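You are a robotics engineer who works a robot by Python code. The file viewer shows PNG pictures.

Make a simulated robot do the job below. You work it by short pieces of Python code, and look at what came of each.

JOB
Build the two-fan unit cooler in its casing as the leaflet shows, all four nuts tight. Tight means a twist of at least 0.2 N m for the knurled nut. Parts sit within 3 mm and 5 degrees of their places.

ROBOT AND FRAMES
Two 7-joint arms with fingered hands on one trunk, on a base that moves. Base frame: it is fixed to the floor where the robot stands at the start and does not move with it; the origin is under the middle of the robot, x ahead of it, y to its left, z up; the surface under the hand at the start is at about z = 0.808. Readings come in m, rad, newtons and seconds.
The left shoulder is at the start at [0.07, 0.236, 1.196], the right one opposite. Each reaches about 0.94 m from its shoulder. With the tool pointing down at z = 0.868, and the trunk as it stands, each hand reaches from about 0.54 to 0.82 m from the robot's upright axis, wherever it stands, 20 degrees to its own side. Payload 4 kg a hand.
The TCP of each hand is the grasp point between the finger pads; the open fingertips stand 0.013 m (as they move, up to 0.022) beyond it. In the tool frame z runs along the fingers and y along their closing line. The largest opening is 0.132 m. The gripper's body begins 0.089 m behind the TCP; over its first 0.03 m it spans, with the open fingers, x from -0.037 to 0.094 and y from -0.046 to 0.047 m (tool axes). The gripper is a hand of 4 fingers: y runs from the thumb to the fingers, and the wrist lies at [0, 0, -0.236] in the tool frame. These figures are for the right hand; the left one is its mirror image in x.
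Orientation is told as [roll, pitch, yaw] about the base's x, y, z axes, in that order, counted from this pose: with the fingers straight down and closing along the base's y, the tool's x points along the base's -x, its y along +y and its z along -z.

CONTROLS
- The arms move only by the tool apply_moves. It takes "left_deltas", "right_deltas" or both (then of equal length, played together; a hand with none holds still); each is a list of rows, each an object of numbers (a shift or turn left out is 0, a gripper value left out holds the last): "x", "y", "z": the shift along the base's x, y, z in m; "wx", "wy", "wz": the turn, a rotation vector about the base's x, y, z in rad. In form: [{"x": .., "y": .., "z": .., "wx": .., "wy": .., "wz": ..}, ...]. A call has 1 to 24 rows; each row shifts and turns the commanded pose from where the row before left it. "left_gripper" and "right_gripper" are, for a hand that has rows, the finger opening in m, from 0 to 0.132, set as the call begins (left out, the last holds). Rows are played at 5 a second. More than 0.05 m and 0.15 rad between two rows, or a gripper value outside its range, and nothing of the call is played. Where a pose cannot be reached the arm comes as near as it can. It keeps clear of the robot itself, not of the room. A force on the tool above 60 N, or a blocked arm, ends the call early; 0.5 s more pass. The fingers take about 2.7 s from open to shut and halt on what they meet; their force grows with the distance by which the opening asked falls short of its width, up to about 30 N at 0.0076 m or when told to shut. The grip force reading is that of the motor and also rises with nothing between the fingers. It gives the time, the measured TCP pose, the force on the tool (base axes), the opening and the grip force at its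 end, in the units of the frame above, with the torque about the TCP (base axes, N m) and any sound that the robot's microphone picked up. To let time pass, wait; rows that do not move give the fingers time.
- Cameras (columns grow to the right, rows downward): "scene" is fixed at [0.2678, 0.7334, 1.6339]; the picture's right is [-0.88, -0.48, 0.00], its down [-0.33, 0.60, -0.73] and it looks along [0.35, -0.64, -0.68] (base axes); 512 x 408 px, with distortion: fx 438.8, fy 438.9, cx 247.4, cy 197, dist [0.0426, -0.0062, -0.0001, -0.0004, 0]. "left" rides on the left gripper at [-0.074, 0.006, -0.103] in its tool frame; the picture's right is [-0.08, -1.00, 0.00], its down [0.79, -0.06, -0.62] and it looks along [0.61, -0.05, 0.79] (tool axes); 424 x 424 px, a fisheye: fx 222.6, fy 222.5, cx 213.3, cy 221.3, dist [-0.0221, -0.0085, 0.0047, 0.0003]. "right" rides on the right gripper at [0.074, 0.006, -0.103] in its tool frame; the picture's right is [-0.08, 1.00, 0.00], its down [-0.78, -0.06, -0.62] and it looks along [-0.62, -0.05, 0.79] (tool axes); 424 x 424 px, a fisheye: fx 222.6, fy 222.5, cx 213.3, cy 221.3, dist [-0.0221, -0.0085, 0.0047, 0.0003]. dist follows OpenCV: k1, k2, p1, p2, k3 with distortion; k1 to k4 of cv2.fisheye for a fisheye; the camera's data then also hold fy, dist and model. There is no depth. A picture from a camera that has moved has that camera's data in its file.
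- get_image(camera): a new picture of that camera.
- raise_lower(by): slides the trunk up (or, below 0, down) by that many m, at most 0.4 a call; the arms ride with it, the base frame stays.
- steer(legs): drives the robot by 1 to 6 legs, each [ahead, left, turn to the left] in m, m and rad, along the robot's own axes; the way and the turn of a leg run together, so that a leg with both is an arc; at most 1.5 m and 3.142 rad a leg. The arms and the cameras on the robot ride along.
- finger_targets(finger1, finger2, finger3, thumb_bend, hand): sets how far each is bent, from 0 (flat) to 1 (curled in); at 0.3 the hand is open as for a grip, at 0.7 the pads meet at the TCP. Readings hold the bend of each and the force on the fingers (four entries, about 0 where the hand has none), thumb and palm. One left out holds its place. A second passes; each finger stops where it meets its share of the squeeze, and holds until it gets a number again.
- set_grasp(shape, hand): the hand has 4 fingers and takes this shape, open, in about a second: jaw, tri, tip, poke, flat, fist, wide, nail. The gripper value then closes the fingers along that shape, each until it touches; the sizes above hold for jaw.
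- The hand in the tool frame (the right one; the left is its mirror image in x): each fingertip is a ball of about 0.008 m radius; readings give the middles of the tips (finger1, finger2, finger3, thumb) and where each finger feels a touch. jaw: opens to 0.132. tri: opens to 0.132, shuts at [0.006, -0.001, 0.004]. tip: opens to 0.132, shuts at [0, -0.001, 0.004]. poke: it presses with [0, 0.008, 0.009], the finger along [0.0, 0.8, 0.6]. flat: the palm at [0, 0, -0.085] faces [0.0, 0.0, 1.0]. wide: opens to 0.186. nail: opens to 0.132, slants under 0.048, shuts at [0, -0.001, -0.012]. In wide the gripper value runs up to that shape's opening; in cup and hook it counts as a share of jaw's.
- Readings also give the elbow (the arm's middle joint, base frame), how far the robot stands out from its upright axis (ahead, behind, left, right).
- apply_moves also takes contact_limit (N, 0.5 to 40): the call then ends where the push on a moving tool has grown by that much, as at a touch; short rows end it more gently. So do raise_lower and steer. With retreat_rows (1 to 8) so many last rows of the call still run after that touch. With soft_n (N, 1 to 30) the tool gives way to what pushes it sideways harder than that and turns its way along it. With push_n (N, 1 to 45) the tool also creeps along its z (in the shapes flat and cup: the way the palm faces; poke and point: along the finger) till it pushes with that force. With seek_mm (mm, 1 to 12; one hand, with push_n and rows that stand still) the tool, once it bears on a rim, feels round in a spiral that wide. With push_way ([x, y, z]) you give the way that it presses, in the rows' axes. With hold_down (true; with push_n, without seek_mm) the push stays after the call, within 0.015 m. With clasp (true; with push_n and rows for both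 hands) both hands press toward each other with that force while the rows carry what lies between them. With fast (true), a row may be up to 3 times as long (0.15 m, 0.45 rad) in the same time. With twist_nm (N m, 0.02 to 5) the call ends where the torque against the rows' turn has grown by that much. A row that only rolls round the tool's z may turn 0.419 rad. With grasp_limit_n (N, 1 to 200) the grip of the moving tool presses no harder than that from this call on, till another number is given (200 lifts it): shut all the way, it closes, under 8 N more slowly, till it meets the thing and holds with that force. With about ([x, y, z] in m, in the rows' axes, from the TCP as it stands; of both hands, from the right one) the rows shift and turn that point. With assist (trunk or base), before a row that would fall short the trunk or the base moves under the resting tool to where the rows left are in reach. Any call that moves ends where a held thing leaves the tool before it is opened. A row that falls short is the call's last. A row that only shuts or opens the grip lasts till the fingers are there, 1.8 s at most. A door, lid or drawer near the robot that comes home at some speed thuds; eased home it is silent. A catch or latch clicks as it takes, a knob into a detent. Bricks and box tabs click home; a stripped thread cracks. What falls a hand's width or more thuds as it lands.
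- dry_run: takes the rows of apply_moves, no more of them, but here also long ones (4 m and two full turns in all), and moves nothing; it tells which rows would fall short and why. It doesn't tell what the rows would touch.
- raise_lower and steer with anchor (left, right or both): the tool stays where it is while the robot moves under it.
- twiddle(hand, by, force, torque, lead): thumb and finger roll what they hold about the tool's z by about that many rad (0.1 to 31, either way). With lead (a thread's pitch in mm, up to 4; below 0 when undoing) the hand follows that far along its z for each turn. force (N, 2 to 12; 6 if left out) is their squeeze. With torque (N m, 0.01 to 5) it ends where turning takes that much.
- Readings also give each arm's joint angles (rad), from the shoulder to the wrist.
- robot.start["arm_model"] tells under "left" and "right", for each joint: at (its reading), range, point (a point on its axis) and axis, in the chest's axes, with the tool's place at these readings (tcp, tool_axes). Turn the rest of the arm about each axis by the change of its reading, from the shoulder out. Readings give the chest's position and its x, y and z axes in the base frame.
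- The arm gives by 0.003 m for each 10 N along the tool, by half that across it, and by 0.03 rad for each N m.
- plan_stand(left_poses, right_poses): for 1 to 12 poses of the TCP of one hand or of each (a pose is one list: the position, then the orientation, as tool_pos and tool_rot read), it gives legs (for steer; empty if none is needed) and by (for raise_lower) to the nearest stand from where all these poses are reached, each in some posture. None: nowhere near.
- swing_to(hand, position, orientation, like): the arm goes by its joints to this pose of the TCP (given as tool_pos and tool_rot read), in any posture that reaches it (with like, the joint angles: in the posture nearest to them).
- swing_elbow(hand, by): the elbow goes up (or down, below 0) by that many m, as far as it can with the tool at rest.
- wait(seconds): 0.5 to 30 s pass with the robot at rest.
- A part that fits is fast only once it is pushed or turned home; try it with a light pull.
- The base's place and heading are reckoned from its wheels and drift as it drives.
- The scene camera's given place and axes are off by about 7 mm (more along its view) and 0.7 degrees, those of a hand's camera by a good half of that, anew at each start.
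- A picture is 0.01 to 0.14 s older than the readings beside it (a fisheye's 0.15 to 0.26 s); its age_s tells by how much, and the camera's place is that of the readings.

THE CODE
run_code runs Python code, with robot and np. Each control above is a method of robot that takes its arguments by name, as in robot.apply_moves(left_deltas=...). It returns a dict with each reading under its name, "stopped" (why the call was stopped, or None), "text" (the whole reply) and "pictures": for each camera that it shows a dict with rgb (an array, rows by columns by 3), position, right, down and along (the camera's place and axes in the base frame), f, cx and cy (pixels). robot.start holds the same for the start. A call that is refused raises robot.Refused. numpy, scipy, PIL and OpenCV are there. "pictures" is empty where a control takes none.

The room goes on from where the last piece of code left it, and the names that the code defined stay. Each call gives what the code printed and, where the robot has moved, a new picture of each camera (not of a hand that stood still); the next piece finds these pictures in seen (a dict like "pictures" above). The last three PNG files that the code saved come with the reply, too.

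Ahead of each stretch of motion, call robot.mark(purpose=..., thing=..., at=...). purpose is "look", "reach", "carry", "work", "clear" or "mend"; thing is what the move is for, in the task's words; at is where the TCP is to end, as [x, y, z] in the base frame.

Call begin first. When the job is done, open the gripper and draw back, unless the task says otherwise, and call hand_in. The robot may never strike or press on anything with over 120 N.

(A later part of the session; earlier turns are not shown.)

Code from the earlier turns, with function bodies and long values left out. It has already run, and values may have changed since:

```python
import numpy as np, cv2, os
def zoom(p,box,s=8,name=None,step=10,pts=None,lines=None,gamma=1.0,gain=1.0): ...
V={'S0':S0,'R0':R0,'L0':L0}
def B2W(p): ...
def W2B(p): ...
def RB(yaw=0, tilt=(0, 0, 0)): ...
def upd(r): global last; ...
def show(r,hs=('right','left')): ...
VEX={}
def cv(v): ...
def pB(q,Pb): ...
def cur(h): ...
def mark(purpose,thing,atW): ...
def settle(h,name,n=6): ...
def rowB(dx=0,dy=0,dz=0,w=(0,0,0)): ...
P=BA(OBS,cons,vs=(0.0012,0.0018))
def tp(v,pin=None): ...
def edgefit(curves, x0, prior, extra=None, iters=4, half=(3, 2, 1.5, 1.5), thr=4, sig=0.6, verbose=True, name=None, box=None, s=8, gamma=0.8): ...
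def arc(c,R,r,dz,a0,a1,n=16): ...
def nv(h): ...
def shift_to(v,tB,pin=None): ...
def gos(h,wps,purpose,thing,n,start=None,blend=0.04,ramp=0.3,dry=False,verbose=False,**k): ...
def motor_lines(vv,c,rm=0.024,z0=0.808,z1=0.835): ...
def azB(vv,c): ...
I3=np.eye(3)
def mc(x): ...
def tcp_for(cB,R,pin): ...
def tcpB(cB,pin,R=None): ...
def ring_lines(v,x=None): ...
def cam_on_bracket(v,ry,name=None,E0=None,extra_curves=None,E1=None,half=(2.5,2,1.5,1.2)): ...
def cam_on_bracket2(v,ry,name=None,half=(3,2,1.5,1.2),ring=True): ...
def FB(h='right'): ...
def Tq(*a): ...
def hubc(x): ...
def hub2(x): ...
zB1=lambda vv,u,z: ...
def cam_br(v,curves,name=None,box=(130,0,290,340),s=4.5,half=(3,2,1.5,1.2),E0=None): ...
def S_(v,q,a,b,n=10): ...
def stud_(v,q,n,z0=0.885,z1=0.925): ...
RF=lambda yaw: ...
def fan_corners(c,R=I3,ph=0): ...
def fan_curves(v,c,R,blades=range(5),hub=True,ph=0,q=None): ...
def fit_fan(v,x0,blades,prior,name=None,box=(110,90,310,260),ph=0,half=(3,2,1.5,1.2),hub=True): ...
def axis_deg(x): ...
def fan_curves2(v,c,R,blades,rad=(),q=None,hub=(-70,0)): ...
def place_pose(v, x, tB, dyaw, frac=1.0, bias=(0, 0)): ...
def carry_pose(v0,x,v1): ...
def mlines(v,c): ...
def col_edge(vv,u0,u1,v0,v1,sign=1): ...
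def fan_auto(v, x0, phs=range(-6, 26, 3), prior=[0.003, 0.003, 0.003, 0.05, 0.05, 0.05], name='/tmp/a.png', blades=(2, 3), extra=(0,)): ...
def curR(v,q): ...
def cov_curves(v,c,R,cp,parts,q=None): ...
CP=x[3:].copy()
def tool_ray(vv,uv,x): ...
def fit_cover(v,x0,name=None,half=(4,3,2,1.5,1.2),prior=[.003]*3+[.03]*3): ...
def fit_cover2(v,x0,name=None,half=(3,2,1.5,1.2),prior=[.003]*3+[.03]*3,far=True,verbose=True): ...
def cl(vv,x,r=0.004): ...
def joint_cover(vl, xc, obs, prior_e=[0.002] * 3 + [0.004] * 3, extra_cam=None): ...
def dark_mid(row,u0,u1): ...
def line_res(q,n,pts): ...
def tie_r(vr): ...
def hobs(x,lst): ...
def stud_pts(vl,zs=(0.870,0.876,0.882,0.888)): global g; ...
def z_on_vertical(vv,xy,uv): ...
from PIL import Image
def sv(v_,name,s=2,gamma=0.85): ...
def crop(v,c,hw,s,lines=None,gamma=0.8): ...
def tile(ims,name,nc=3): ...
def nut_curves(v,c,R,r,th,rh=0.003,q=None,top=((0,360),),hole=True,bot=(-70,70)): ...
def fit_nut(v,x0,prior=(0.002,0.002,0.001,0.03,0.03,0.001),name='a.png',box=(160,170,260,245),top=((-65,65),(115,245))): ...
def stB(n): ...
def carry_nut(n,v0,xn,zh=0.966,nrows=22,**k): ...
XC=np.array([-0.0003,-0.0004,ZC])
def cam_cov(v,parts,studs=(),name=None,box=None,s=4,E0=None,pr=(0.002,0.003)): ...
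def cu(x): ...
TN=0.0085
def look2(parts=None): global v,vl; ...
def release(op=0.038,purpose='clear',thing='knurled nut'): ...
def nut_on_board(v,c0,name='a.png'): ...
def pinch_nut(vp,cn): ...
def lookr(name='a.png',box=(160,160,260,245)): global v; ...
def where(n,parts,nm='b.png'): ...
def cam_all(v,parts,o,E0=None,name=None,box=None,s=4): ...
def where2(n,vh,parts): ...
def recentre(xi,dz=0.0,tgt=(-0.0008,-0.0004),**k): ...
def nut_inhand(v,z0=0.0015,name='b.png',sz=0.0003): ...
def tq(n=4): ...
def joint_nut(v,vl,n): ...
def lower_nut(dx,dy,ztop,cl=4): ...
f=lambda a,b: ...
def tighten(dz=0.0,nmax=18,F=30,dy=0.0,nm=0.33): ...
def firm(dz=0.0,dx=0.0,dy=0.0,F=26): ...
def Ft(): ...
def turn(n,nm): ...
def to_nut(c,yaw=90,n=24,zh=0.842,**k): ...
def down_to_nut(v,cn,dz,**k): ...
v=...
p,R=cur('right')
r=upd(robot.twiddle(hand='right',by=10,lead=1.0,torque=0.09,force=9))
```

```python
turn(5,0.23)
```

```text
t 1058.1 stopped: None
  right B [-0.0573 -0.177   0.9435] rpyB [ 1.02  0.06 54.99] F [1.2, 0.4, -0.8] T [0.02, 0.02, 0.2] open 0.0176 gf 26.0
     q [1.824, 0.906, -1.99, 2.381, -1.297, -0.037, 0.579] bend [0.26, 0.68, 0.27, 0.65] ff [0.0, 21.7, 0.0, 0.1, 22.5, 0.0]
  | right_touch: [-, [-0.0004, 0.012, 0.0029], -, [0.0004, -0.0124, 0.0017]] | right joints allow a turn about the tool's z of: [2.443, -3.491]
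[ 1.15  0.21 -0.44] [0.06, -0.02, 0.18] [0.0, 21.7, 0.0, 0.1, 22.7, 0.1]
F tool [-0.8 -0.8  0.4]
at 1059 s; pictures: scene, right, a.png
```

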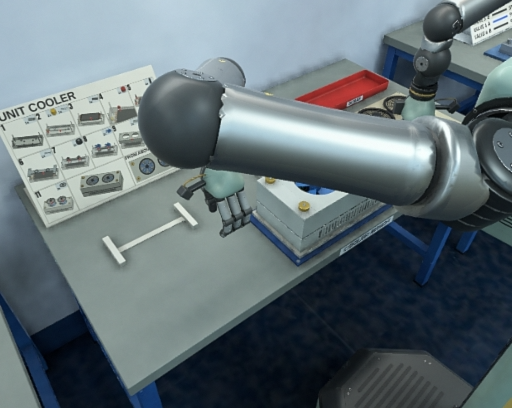

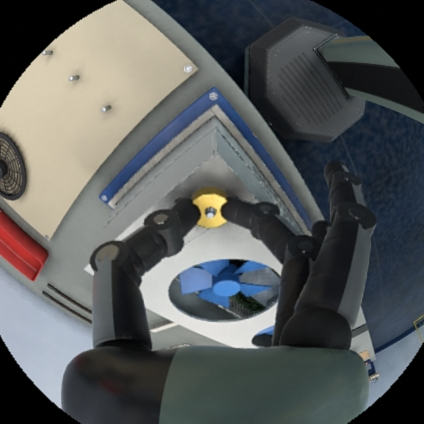

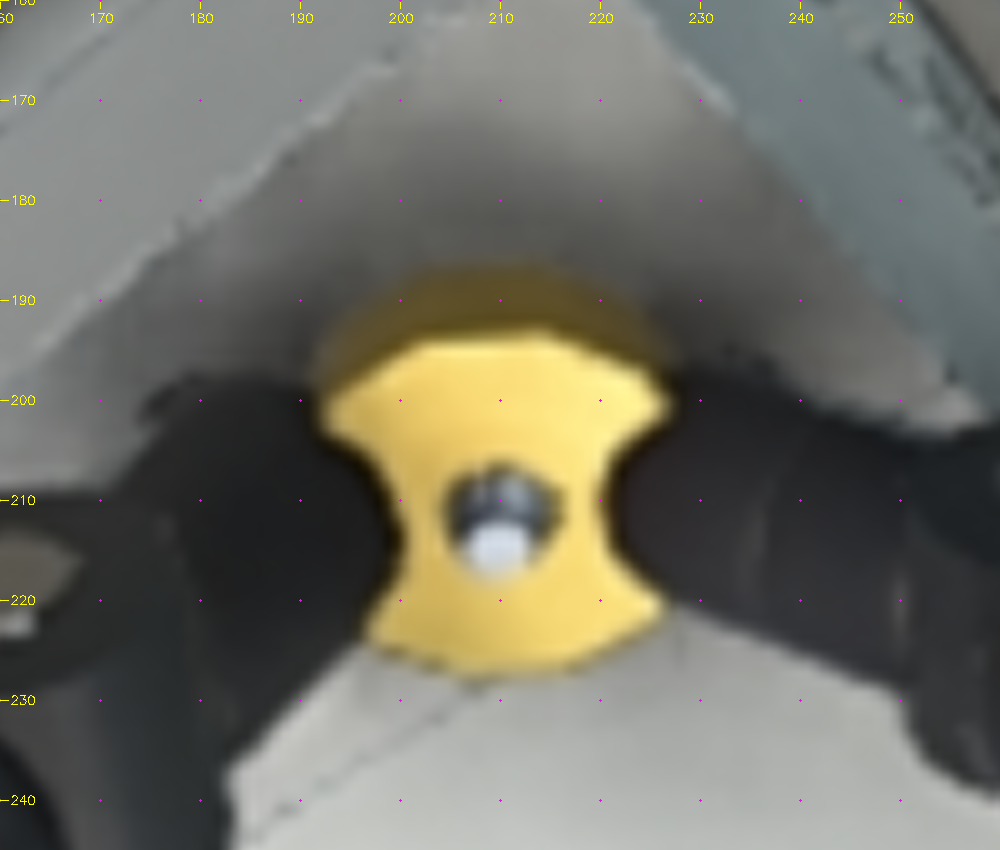

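```python
turn(8,0.15)
```

```text
t 1060.8 stopped: None
  right B [-0.0586 -0.1781  0.9424] rpyB [ 0.9   0.04 34.89] F [1.9, -0.3, 0.4] T [0.01, 0.02, 0.32] open 0.0175 gf 26.2
     q [1.862, 0.892, -2.053, 2.381, -1.253, -0.049, 0.932] bend [0.26, 0.67, 0.27, 0.65] ff [0.0, 23.7, 0.0, 0.1, 24.4, 0.0]
  | right_touch: [-, [-0.0007, 0.012, 0.0034], -, [0.0009, -0.0121, 0.0018]] | right joints allow a turn about the tool's z of: [2.094, -3.84]
[0.69 0.   0.  ] [0.05, 0.03, 0.33] [0.0, 23.6, 0.1, 0.1, 24.7, 0.0]
F tool [-0.6 -0.4 -0. ]
at 1061 s; pictures: scene, right, a.png
```

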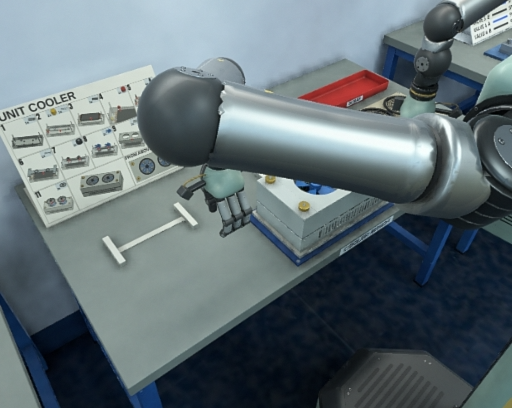

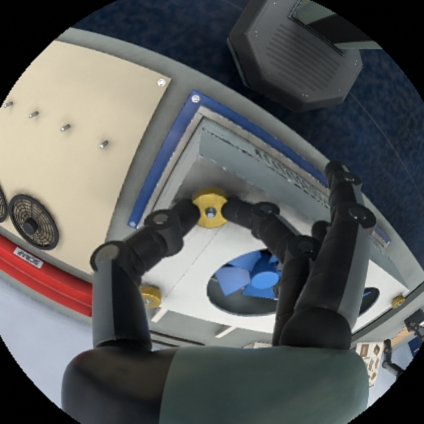

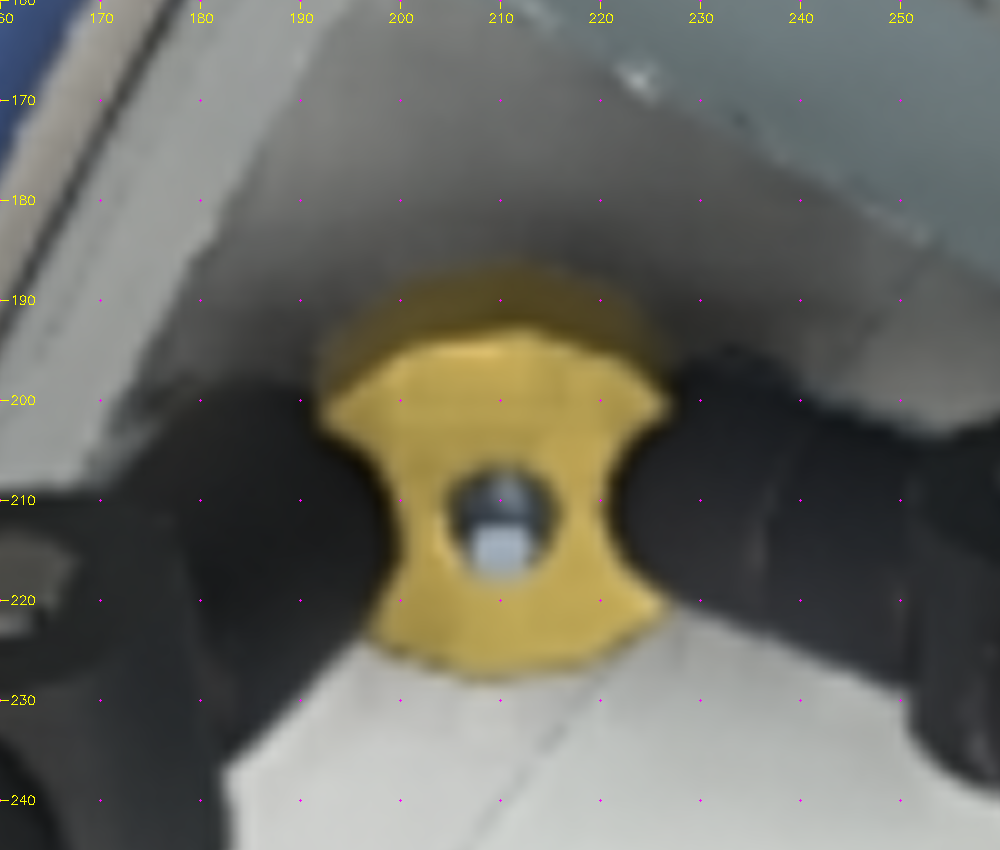

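```python
zoom(V['R115'],(15,0,205,155),8,'a.png',gamma=0.55)
res=[]
for k in V:
    if k[0]=='R' and k in VEX:
        q=cv(k)
        for n_ in('g1','g2'):
            d=np.array(P[n_])-np.array(q['position']);u=np.ravel(pB(q,W2B(P[n_])[None]))
            if np.linalg.norm(d)<0.32 and np.hypot(u[0]-213,u[1]-221)<205 and u[1]<335:
                res.append((round(np.degrees(np.arctan2(np.hypot(d[0],d[1]),-d[2]))),k,n_,round(float(np.linalg.norm(d)),3),u.round().tolist()))
res.sort(key=lambda a:-a[0])
for a in res:print(a)
```

```text
(65, 'R93', 'g1', 0.265, [227.0, 323.0])
(65, 'R94', 'g1', 0.265, [228.0, 324.0])
(62, 'R59', 'g1', 0.294, [45.0, 259.0])
(62, 'R60', 'g1', 0.291, [46.0, 259.0])
(62, 'R92', 'g1', 0.273, [224.0, 313.0])
(60, 'R52', 'g1', 0.267, [20.0, 218.0])
(60, 'R53', 'g1', 0.268, [22.0, 220.0])
(58, 'R58', 'g1', 0.305, [54.0, 242.0])
(58, 'R86', 'g1', 0.215, [117.0, 284.0])
(58, 'R87', 'g1', 0.215, [118.0, 286.0])
(58, 'R93', 'g2', 0.215, [113.0, 283.0])
(58, 'R94', 'g2', 0.214, [114.0, 285.0])
(57, 'R85', 'g2', 0.24, [12.0, 206.0])
(55, 'R51', 'g1', 0.282, [34.0, 204.0])
(55, 'R85', 'g1', 0.228, [122.0, 275.0])
(55, 'R92', 'g2', 0.225, [115.0, 272.0])
(16, 'R77', 'g1', 0.117, [175.0, 26.0])
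(15, 'R78', 'g1', 0.119, [179.0, 30.0])
(15, 'R79', 'g1', 0.118, [180.0, 29.0])
at 1061 s; pictures: a.png
```

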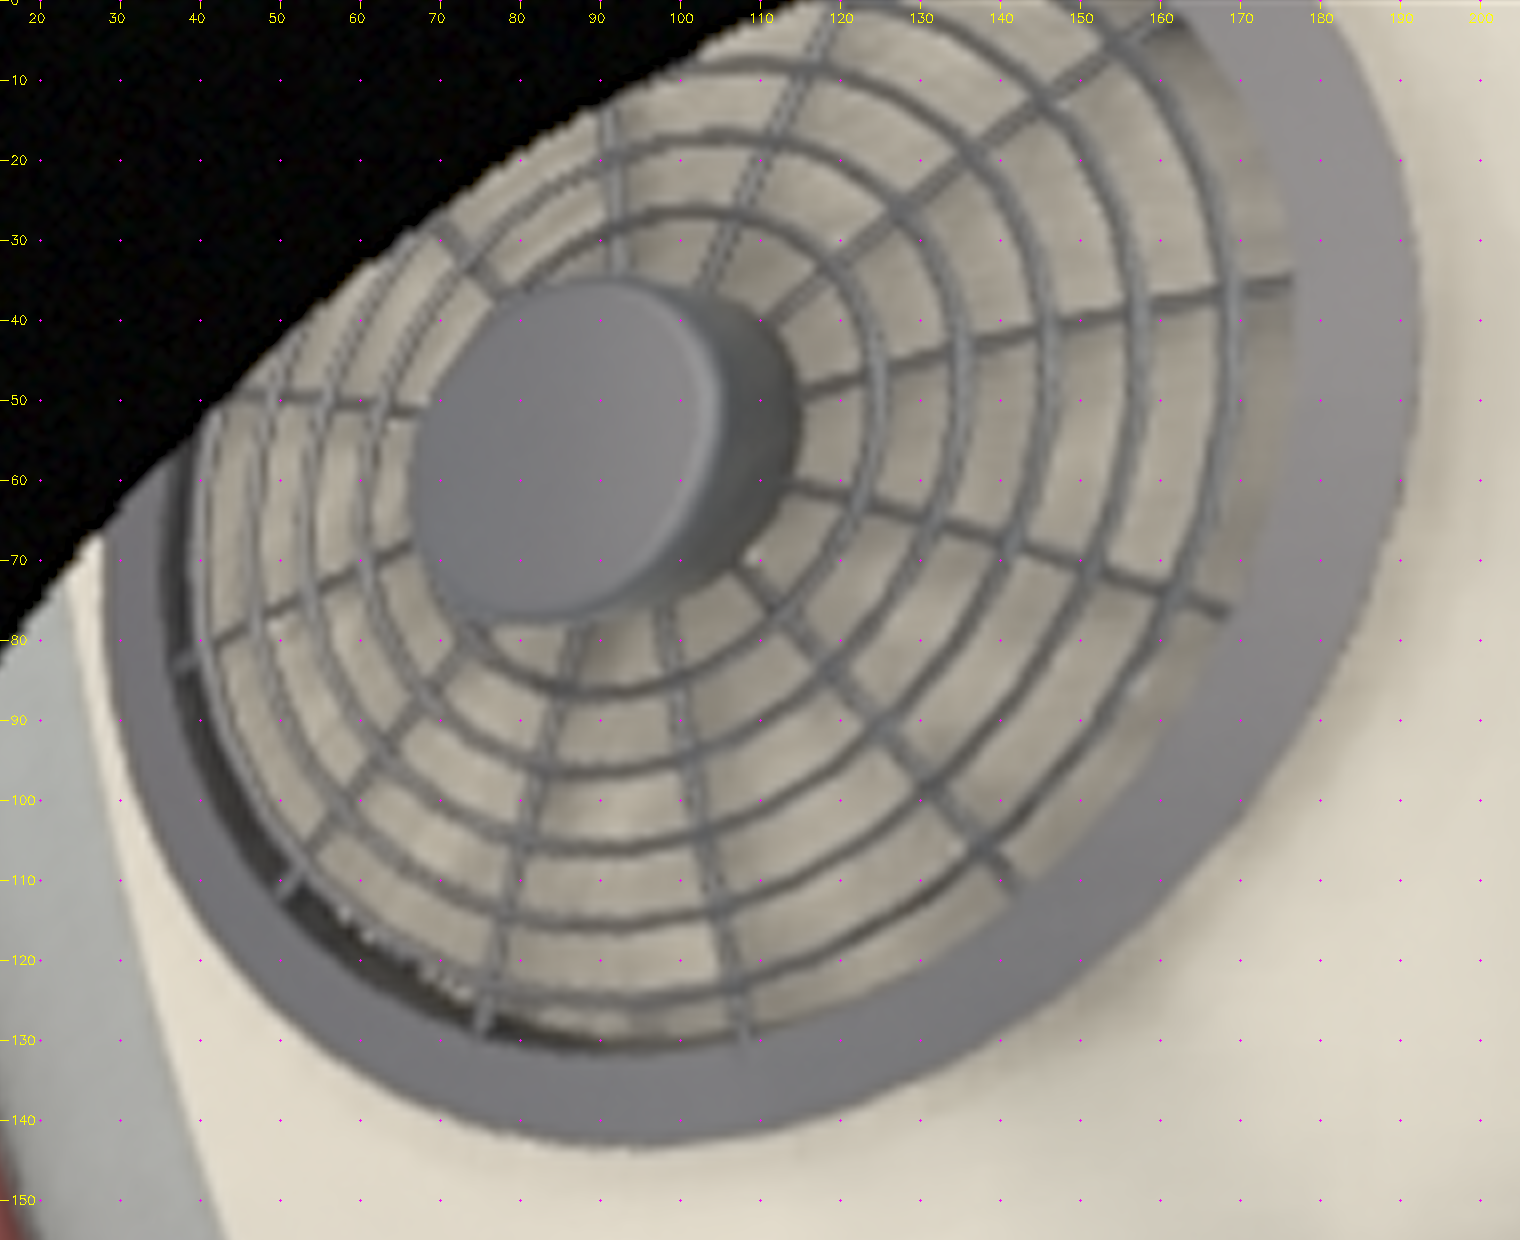

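```python
def gr_curves(v,c,R,G,q=None,rim=((0,360),),knob=((0,360),),kb=(-60,60),inner=None):
    # c: centre of the knob's top; G: knob r, knob height, rim outer r, rim inner r, rim top below the knob's top
    q=cv(v) if q is None else q;a=azB(v,c);o=[]
    for a0,a1 in knob: o.append((v,pB(q,arc(c,R,G[0],0,a+a0,a+a1,max(6,int((a1-a0)/10))))))
    if kb: o.append((v,pB(q,arc(c,R,G[0],-G[1],a+kb[0],a+kb[1],12))))
    for a0,a1 in rim: o.append((v,pB(q,arc(c,R,G[2],-G[4],a+a0,a+a1,max(6,int((a1-a0)/6))))))
    for a0,a1 in (inner or ()): o.append((v,pB(q,arc(c,R,G[3],-G[4],a+a0,a+a1,max(6,int((a1-a0)/6))))))
    return o
Q={k:cv(k) for k in('R115','R85','R92','R77')}
def cu(x):
    c=x[:3];G=x[3:]
    return gr_curves('R115',c,I3,G,Q['R115'],rim=((-170,-70),),inner=((-60,20),(-170,-120)))+gr_curves('R85',c,I3,G,Q['R85'],rim=((100,200),),knob=((0,360),),inner=((-60,60),))+gr_curves('R92',c,I3,G,Q['R92'],rim=((100,260),),inner=((-60,60),))
xg=edgefit(cu,np.r_[W2B(P['g1']),0.0145,0.011,0.064,0.055,0.011],[0.002]*3+[0.002,0.003,0.003,0.003,0.003],half=(4,2.5,1.5,1.2),name='a.png',box={'R115':(15,0,205,155)},s=6)
ims=[]
for k,bx in(('R85',(40,220,200,330)),('R92',(150,275,300,345))):
    ims.append(Image.fromarray(zoom(V[k],bx,8,gamma=0.6,lines=[c_[1] for c_ in cu(xg) if c_[0]==k])))
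tile(ims,'b.png',1)
```

```text
x [ 199.9 -400.   827.3   14.5   16.5   63.7   54.8   13. ] sd [0.1 0.1 0.2 0.1 0.3 0.2 0.1 0.2]
 per curve (n,mean,rms) [(34, -0.2, 0.53), (12, -0.12, 0.4), (16, 0.1, 0.26), (9, -0.29, 0.45), (8, 0.22, 0.27), (18, 0.3, 0.76), (2, 0.82, 0.84), (7, 0.07, 0.67), (16, -0.08, 0.52), (35, 0.53, 0.86), (12, -0.04, 0.47), (26, -0.08, 0.31), (20, 0.21, 0.55)]
at 1061 s; pictures: a.png, b.png
```

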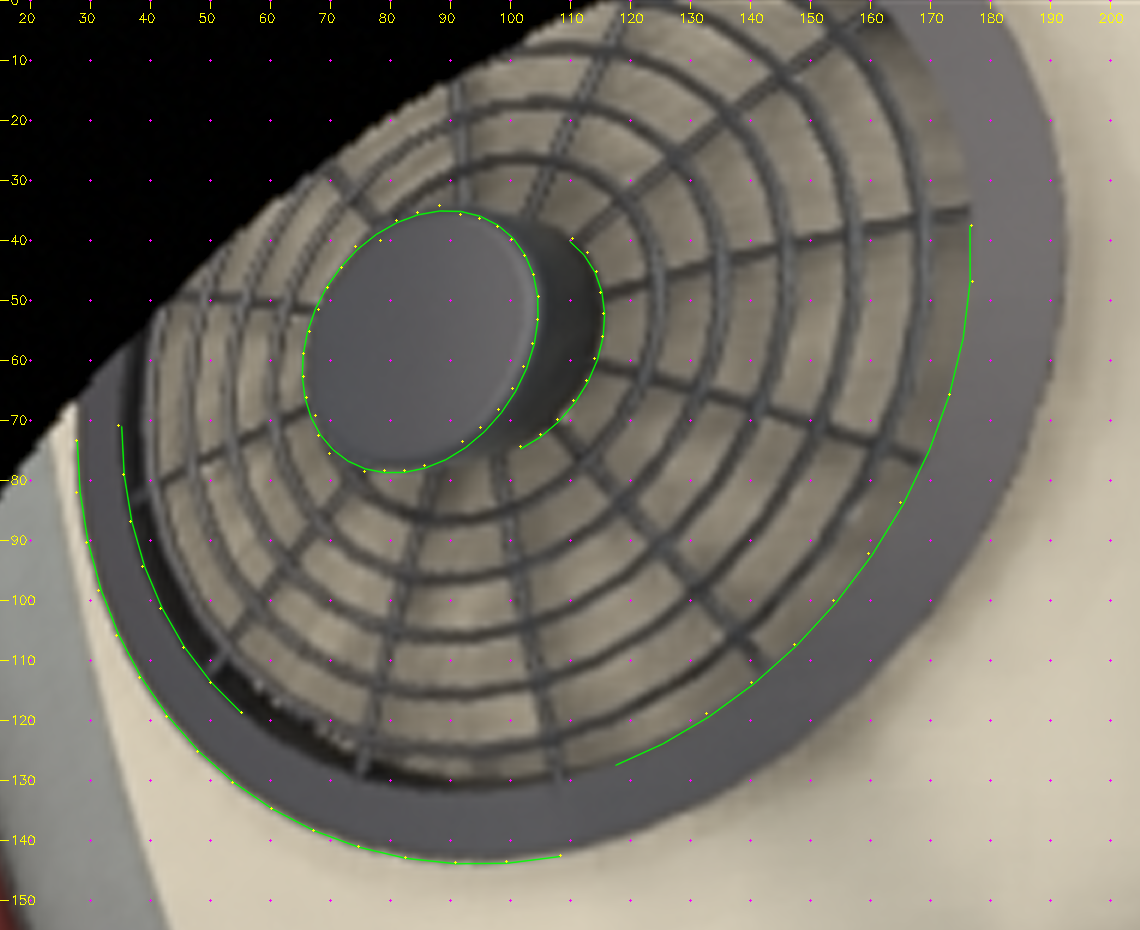

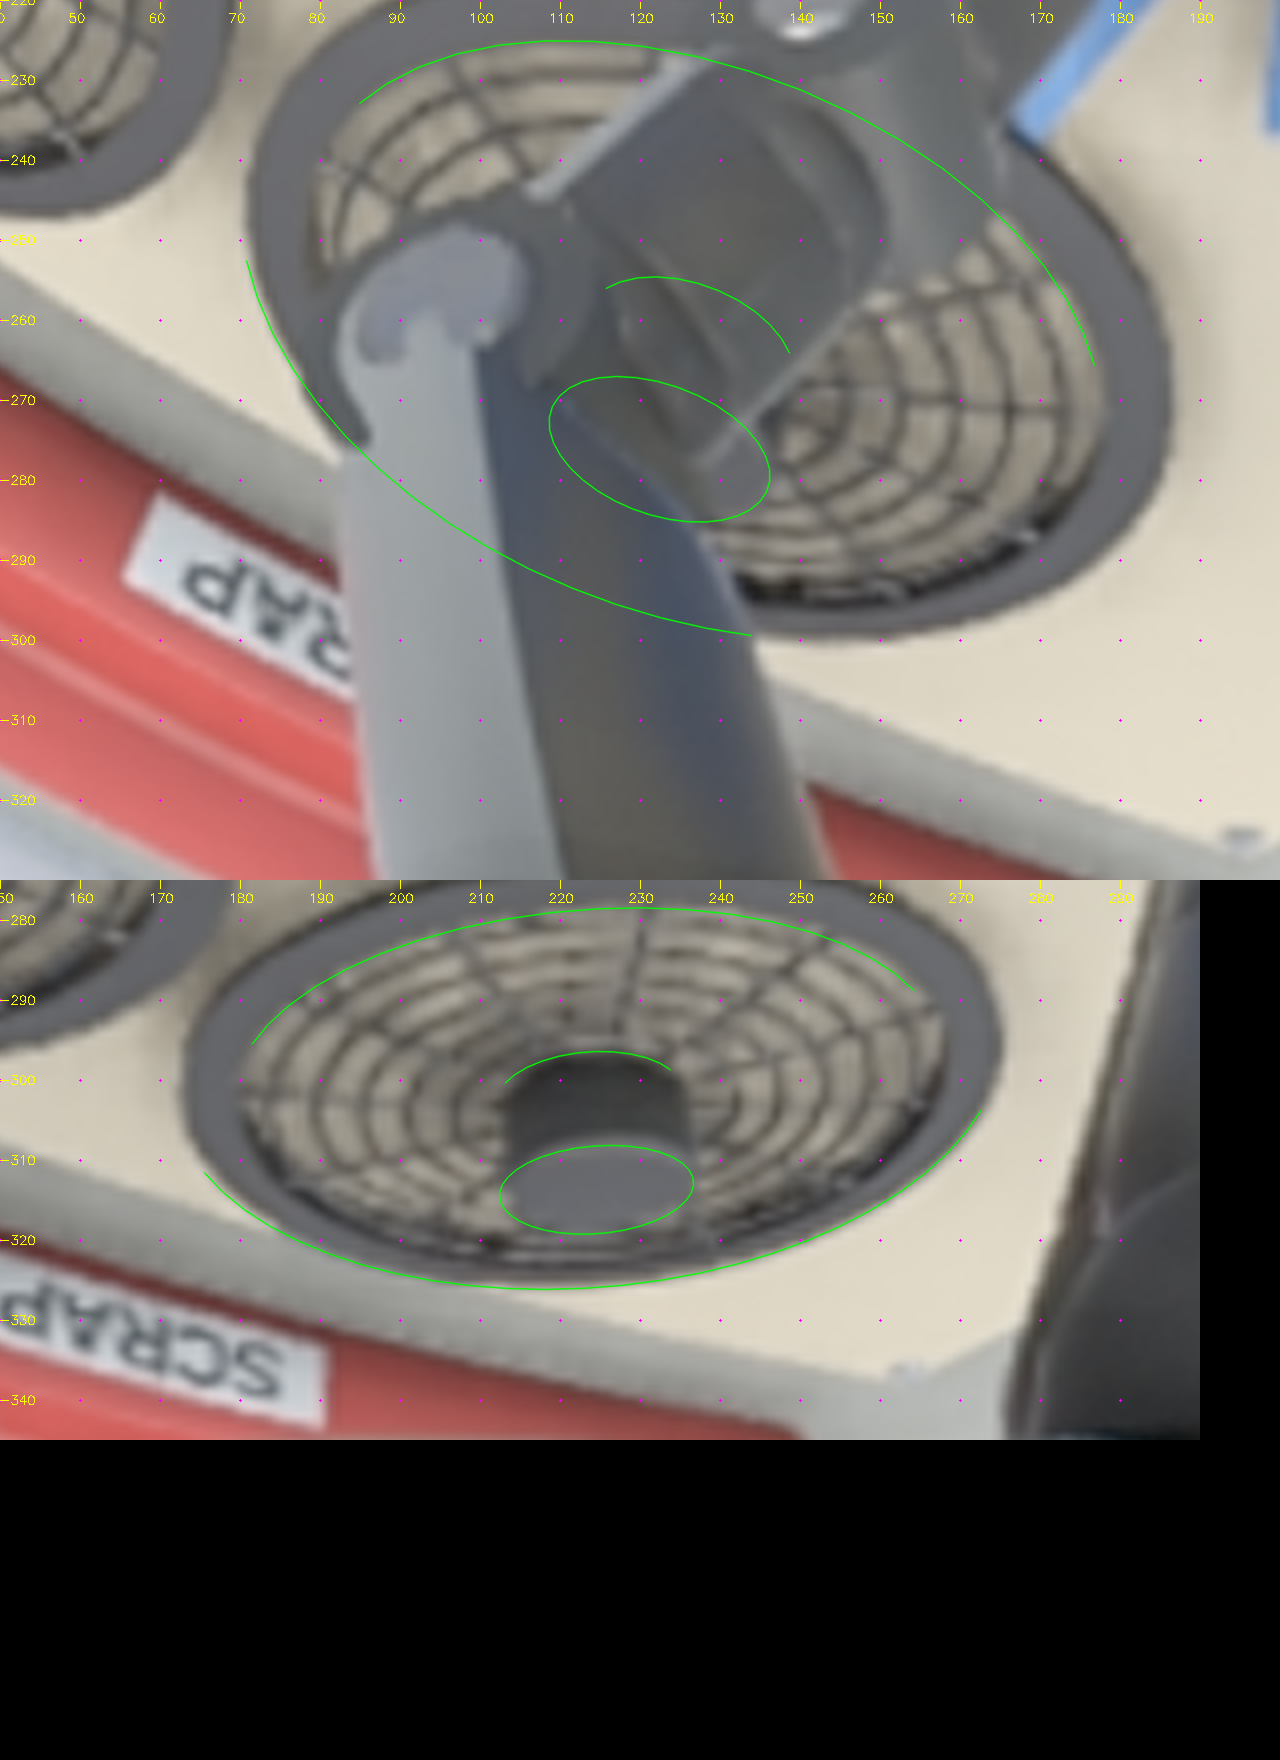

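```python
GG=np.array([0.0143,0.0155,0.0637,0.0548,0.013])
release(0.034)
p,R=cur('right');b=W2B(p);Rn=RB(60)
tgt=np.array([0.0605+0.0015,-0.1785,0.962])
wps=[(p+np.array([0,0,0.024]),R),(B2W(tgt+[-0.01,0,0.006]),Rn),(B2W(tgt),Rn)]
r=gos('right',wps,'reach','knurled nut',10,blend=0.015,verbose=True)
vp=v;v=nv('right');settle('right',v);VEX[v]=VEX['R119'].copy()
zoom(V[v],(0,0,424,345),3,'a.png',lines=[c_[1] for c_ in cov_curves(v,XC,I3,CP,[('side',1,-0.2,0.2),('side',-1,-0.2,0.2),('end',-1,-0.085,0.085),('hole',-1,0,360,40),('hole',1,0,360,40)])])
```

```text
t 1063.8 stopped: None
  right B [-0.0584 -0.177   0.9442] rpyB [ 0.8   0.06 34.38] F [-0.3, 0.3, -0.3] T [0.0, 0.01, 0.01] open 0.0349 gf 0.1
     q [1.862, 0.89, -2.053, 2.381, -1.253, -0.047, 0.942] bend [0.02, 0.6, 0.01, 0.6] ff [0.0, 0.1, 0.0, 0.1, 0.1, 0.0]
  | left_mean force: [-0.04, 0.07, 0.03] | right_mean force: [0.21, -0.32, -0.57] | right joints allow a turn about the tool's z of: [2.094, -3.84]
(10, np.float64(0.0178), np.float64(0.072))
[[-0.058 -0.177  0.95 ]
 [-0.056 -0.177  0.963]
 [-0.044 -0.177  0.968]
 [-0.026 -0.177  0.968]
 [-0.008 -0.178  0.968]
 [ 0.009 -0.178  0.968]
 [ 0.027 -0.178  0.968]
 [ 0.044 -0.178  0.968]
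 [ 0.057 -0.179  0.965]
 [ 0.062 -0.179  0.962]]
t 1066.0 stopped: None
  right B [ 0.0632 -0.1784  0.9605] rpyB [ 0.21  0.06 59.88] F [-0.1, 1.1, 0.2] T [-0.02, 0.04, 0.03] open 0.0349 gf 0.0
     q [1.901, 0.784, -2.04, 1.974, -1.267, 0.127, 0.215] bend [0.02, 0.6, 0.01, 0.6] ff [0.0, 0.0, 0.0, 0.0, 0.1, 0.0]
  | right joints allow a turn about the tool's z of: [2.793, -3.316]
at 1067 s; pictures: scene, right, a.png
```

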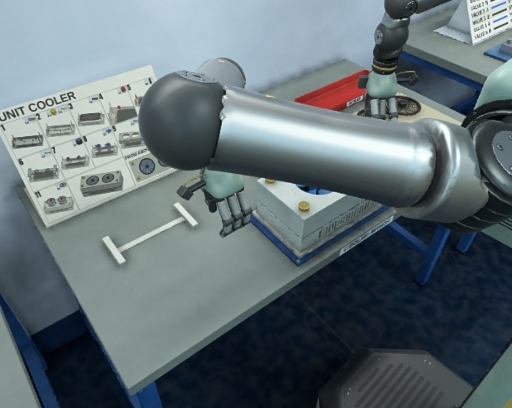

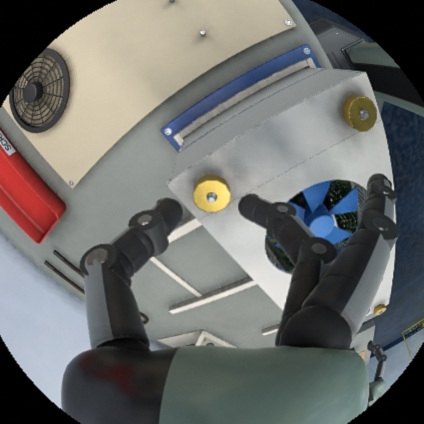

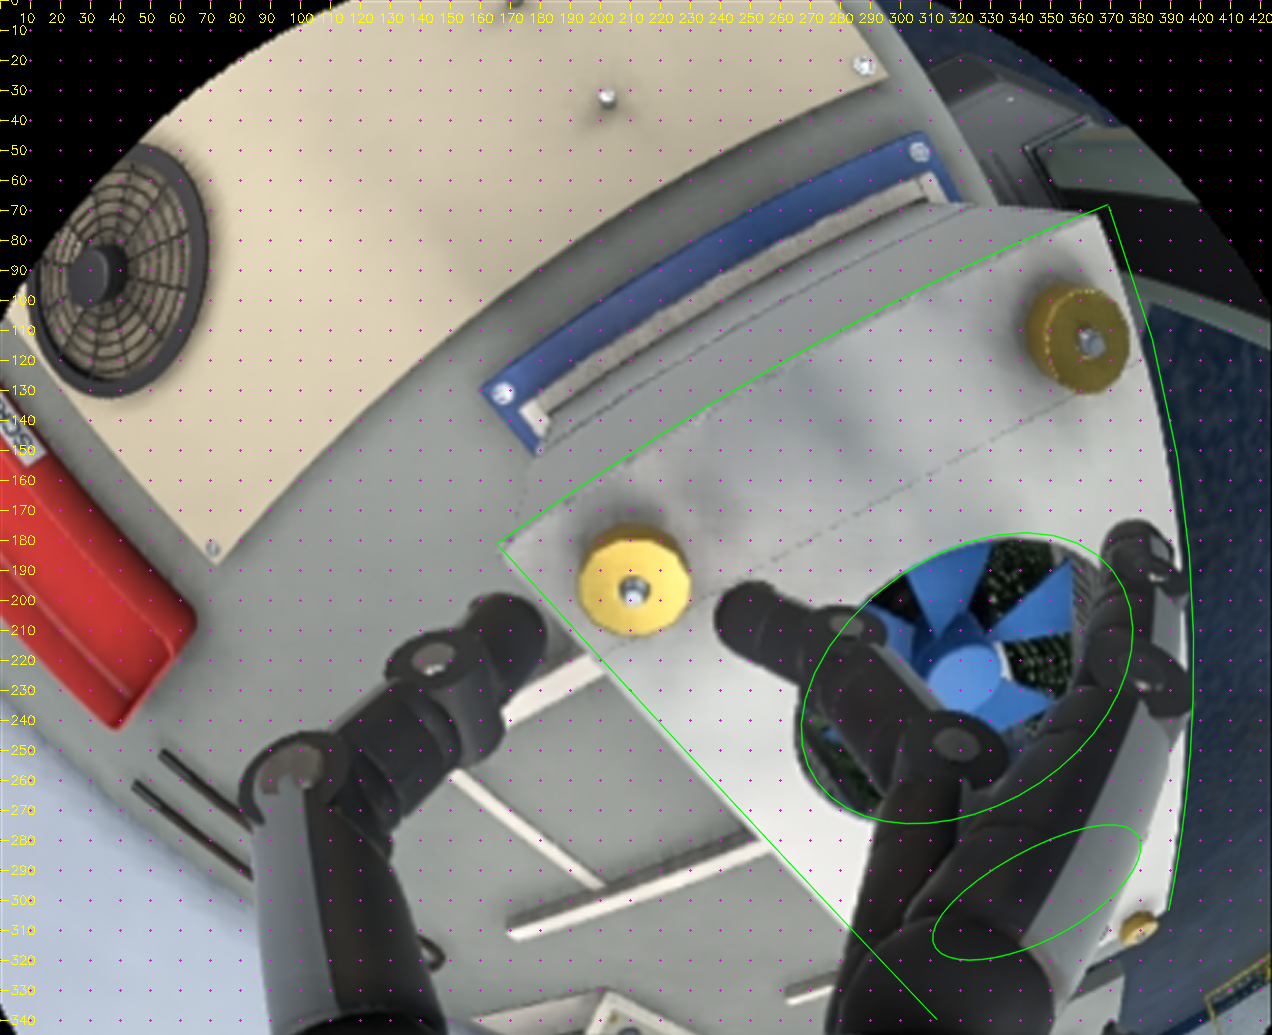

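```python
cam_cov(v,[('side',1,-0.19,-0.02),('side',-1,-0.197,-0.13),('end',-1,-0.08,0.08),('hole',-1,-20,20,6),('hole',-1,215,290,10)]);tp(v)
q_=cv(v);c0=stB('BR')
xx=edgefit(lambda x:nut_curves(v,x[:3],I3,0.0125,TN,q=q_,hole=False,bot=(-50,50)),[c0[0],c0[1],0.9413],[0.002,0.002,0.0002],half=(3,2,1.2,1.2),name='b.png',box={v:(170,160,260,230)},s=8)
d=shift_to(v,xx,np.array([0.0005,-0.0005,0.0018]));print(d)
# the other nut's height in the same view
xf=edgefit(lambda x:nut_curves(v,np.array([-0.0603+x[0],-0.1787+x[1],x[2]]),I3,0.0125,TN,q=q_,hole=False,bot=(-50,50)),[0,0,0.9413],[0.0002,0.0002,0.003],half=(3,2,1.2,1.2))
```

```text
x [-4.   1.3  1.7 -1.4  2.6 -2.3] sd [0.7 0.4 0.4 2.7 3.2 2.1]
 per curve (n,mean,rms) [(12, 0.06, 0.2), (12, -0.0, 0.25), (12, -0.14, 0.85), (6, -0.07, 0.17), (10, 0.09, 0.35)]
R156 pinch B [ 0.0591 -0.18    0.9576] rpy [ 0.14  0.18 59.69]
x [  59.1 -178.   941.3] sd [0.1 0.1 0.2]
 per curve (n,mean,rms) [(36, -0.11, 0.32), (14, 0.17, 0.33)]
[ 0.0002  0.0017 -0.019 ]
x [ -0.1  -0.1 944.3] sd [0.2 0.2 0.3]
 per curve (n,mean,rms) [(29, 0.02, 0.41), (14, 0.02, 0.22)]
at 1067 s; pictures: b.png
```

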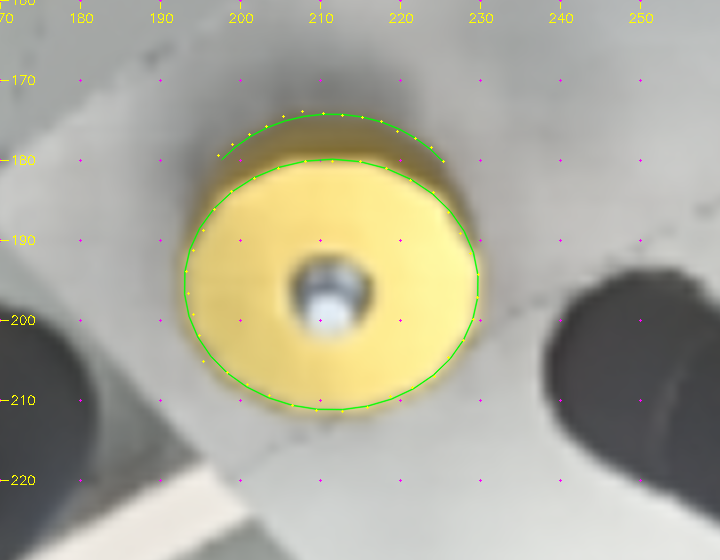

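```python
rows=[rowB(0.0002,0.001,-0.004),rowB(0,0.0005,-0.005),rowB(dz=-0.004),rowB(dz=-0.0025),rowB(dz=-0.0013),rowB(dz=-0.0007)]
r=upd(robot.apply_moves(right_deltas=rows,right_gripper=0.030,contact_limit=4));show(r,('right',))
lookr();xi=nut_inhand(v,0.0018)
```

```text
t 1068.1 stopped: None
  right B [ 0.0635 -0.1752  0.9439] rpyB [ 0.19  0.08 59.93] F [-0.2, -0.1, 0.1] T [0.0, 0.01, 0.02] open 0.029 gf 0.0
     q [1.864, 0.773, -2.049, 1.96, -1.243, 0.093, 0.213] bend [0.01, 0.61, 0.01, 0.62] ff [0.0, 0.0, 0.0, 0.0, 0.0, 0.0]
  | right joints allow a turn about the tool's z of: [2.793, -3.316]
[-0.03 -0.03 -0.28] [-0.03, 0.0, -0.04] [0.0, 0.1, 0.0, 0.1, 0.1, 0.1]
x [ 0.9 -0.2  2.9] sd [0.4 0.1 0.7]
 per curve (n,mean,rms) [(14, -0.17, 0.27), (14, -0.33, 0.55), (14, -0.1, 0.25)]
at 1069 s; pictures: scene, right, a.png, b.png
```

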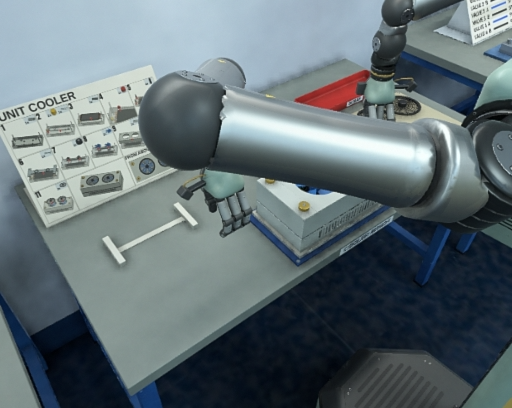

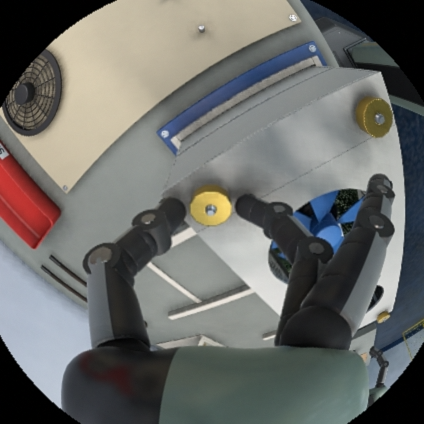

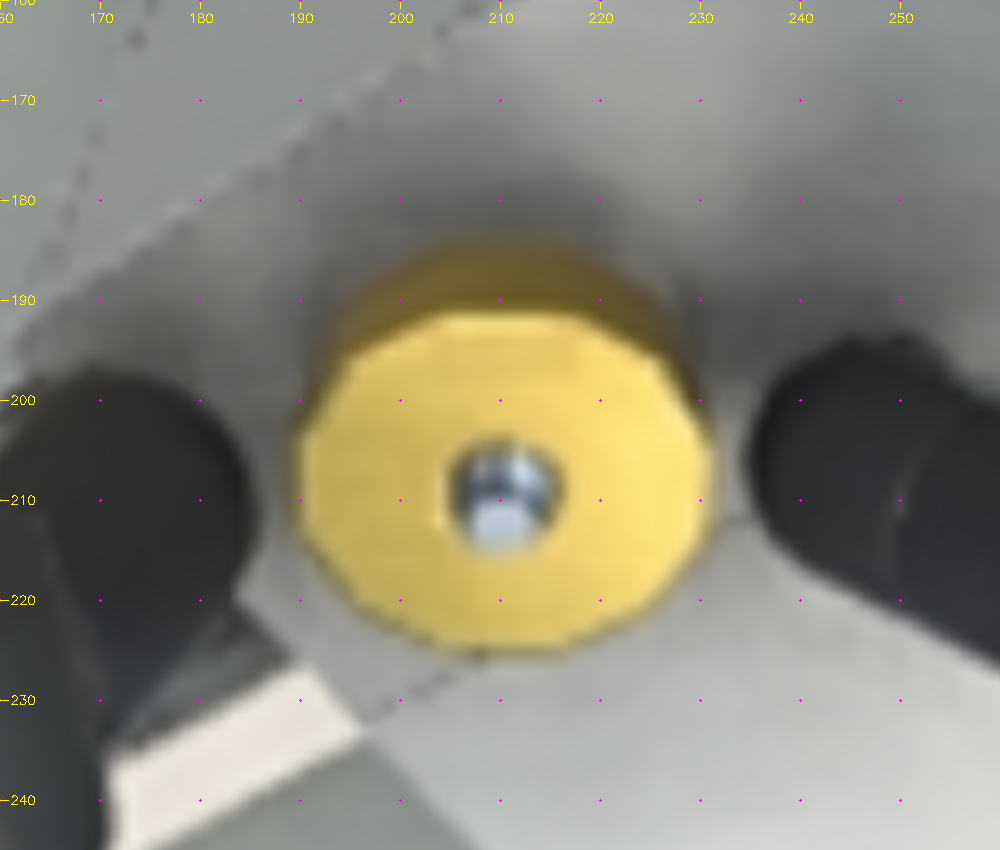

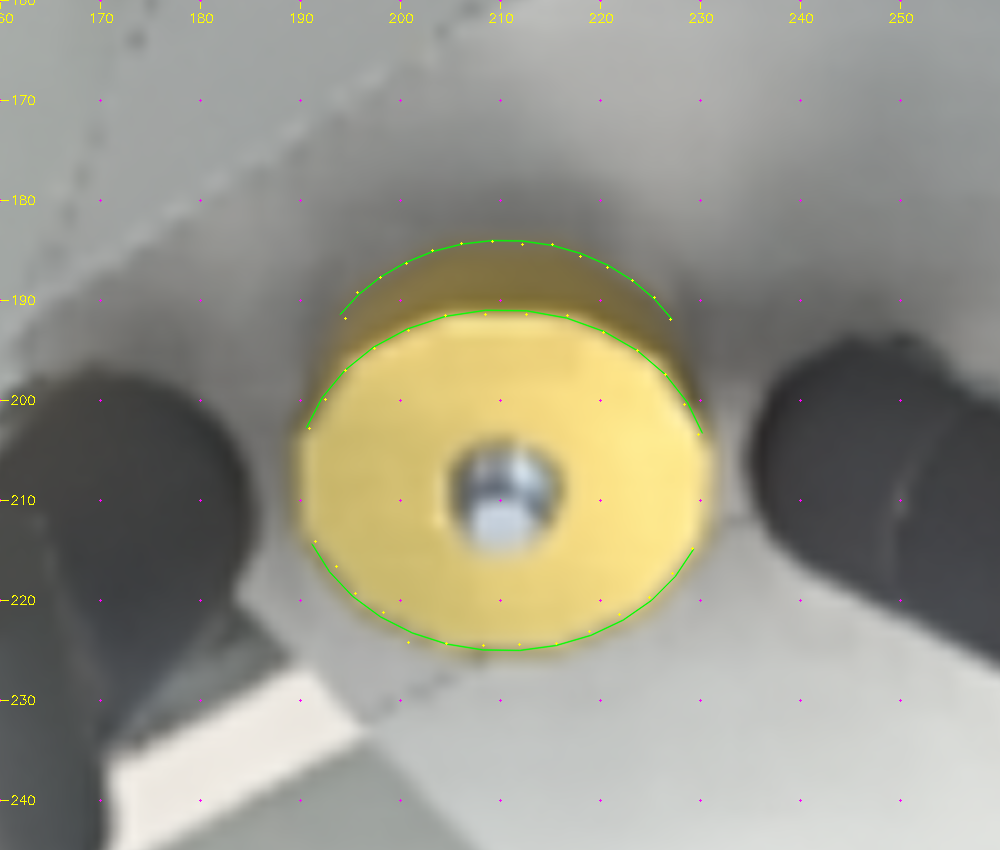

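```python
firm(dz=-0.0012)
lookr('b.png')
if np.hypot(*Ft()[:2])<5 and abs(Ft()[2])<5: turn(7,0.28)
```

```text
t 1070.0 stopped: None
  right B [ 0.0631 -0.1756  0.9425] rpyB [ 0.19  0.04 59.91] F [2.8, 0.0, -0.2] T [0.05, 0.0, 0.06] open 0.0209 gf 26.4
     q [1.861, 0.773, -2.049, 1.96, -1.239, 0.091, 0.213] bend [0.14, 0.65, 0.14, 0.64] ff [0.0, 22.3, 0.0, 0.0, 23.4, 0.1]
  | left_mean force: [0.09, 0.18, -0.04] | right_mean force: [1.48, -0.36, 0.84] | right_touch: [-, [0.0009, 0.0132, 0.0036], -, [0.0016, -0.0118, 0.0026]] | right joints allow a turn about the tool's z of: [2.793, -3.316]
F tool [-1.  -1.2 -0.8]
[ 2.92  1.04 -0.12] [0.04, 0.03, 0.02] [0.0, 22.4, 0.0, 0.0, 23.6, 0.0]
t 1072.3 stopped: None
  right B [ 0.0647 -0.1745  0.9422] rpyB [ 0.4  -0.37 41.93] F [7.4, 1.8, -0.3] T [0.0, -0.03, 0.21] open 0.0202 gf 25.8
     q [1.841, 0.784, -2.026, 1.958, -1.246, 0.079, 0.515] bend [0.16, 0.65, 0.16, 0.64] ff [0.0, 21.6, 0.0, 0.0, 24.4, 0.0]
  | right_touch: [-, [0.0005, 0.0117, 0.0045], -, [0.0029, -0.0121, 0.0029]] | right joints allow a turn about the tool's z of: [2.443, -3.665]
[5.99 4.54 0.21] [0.02, -0.02, 0.19] [0.0, 21.5, 0.0, 0.1, 24.4, 0.1]
F tool [-7.5 -0.6 -0.2]
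at 1073 s; pictures: scene, right, b.png, a.png
```

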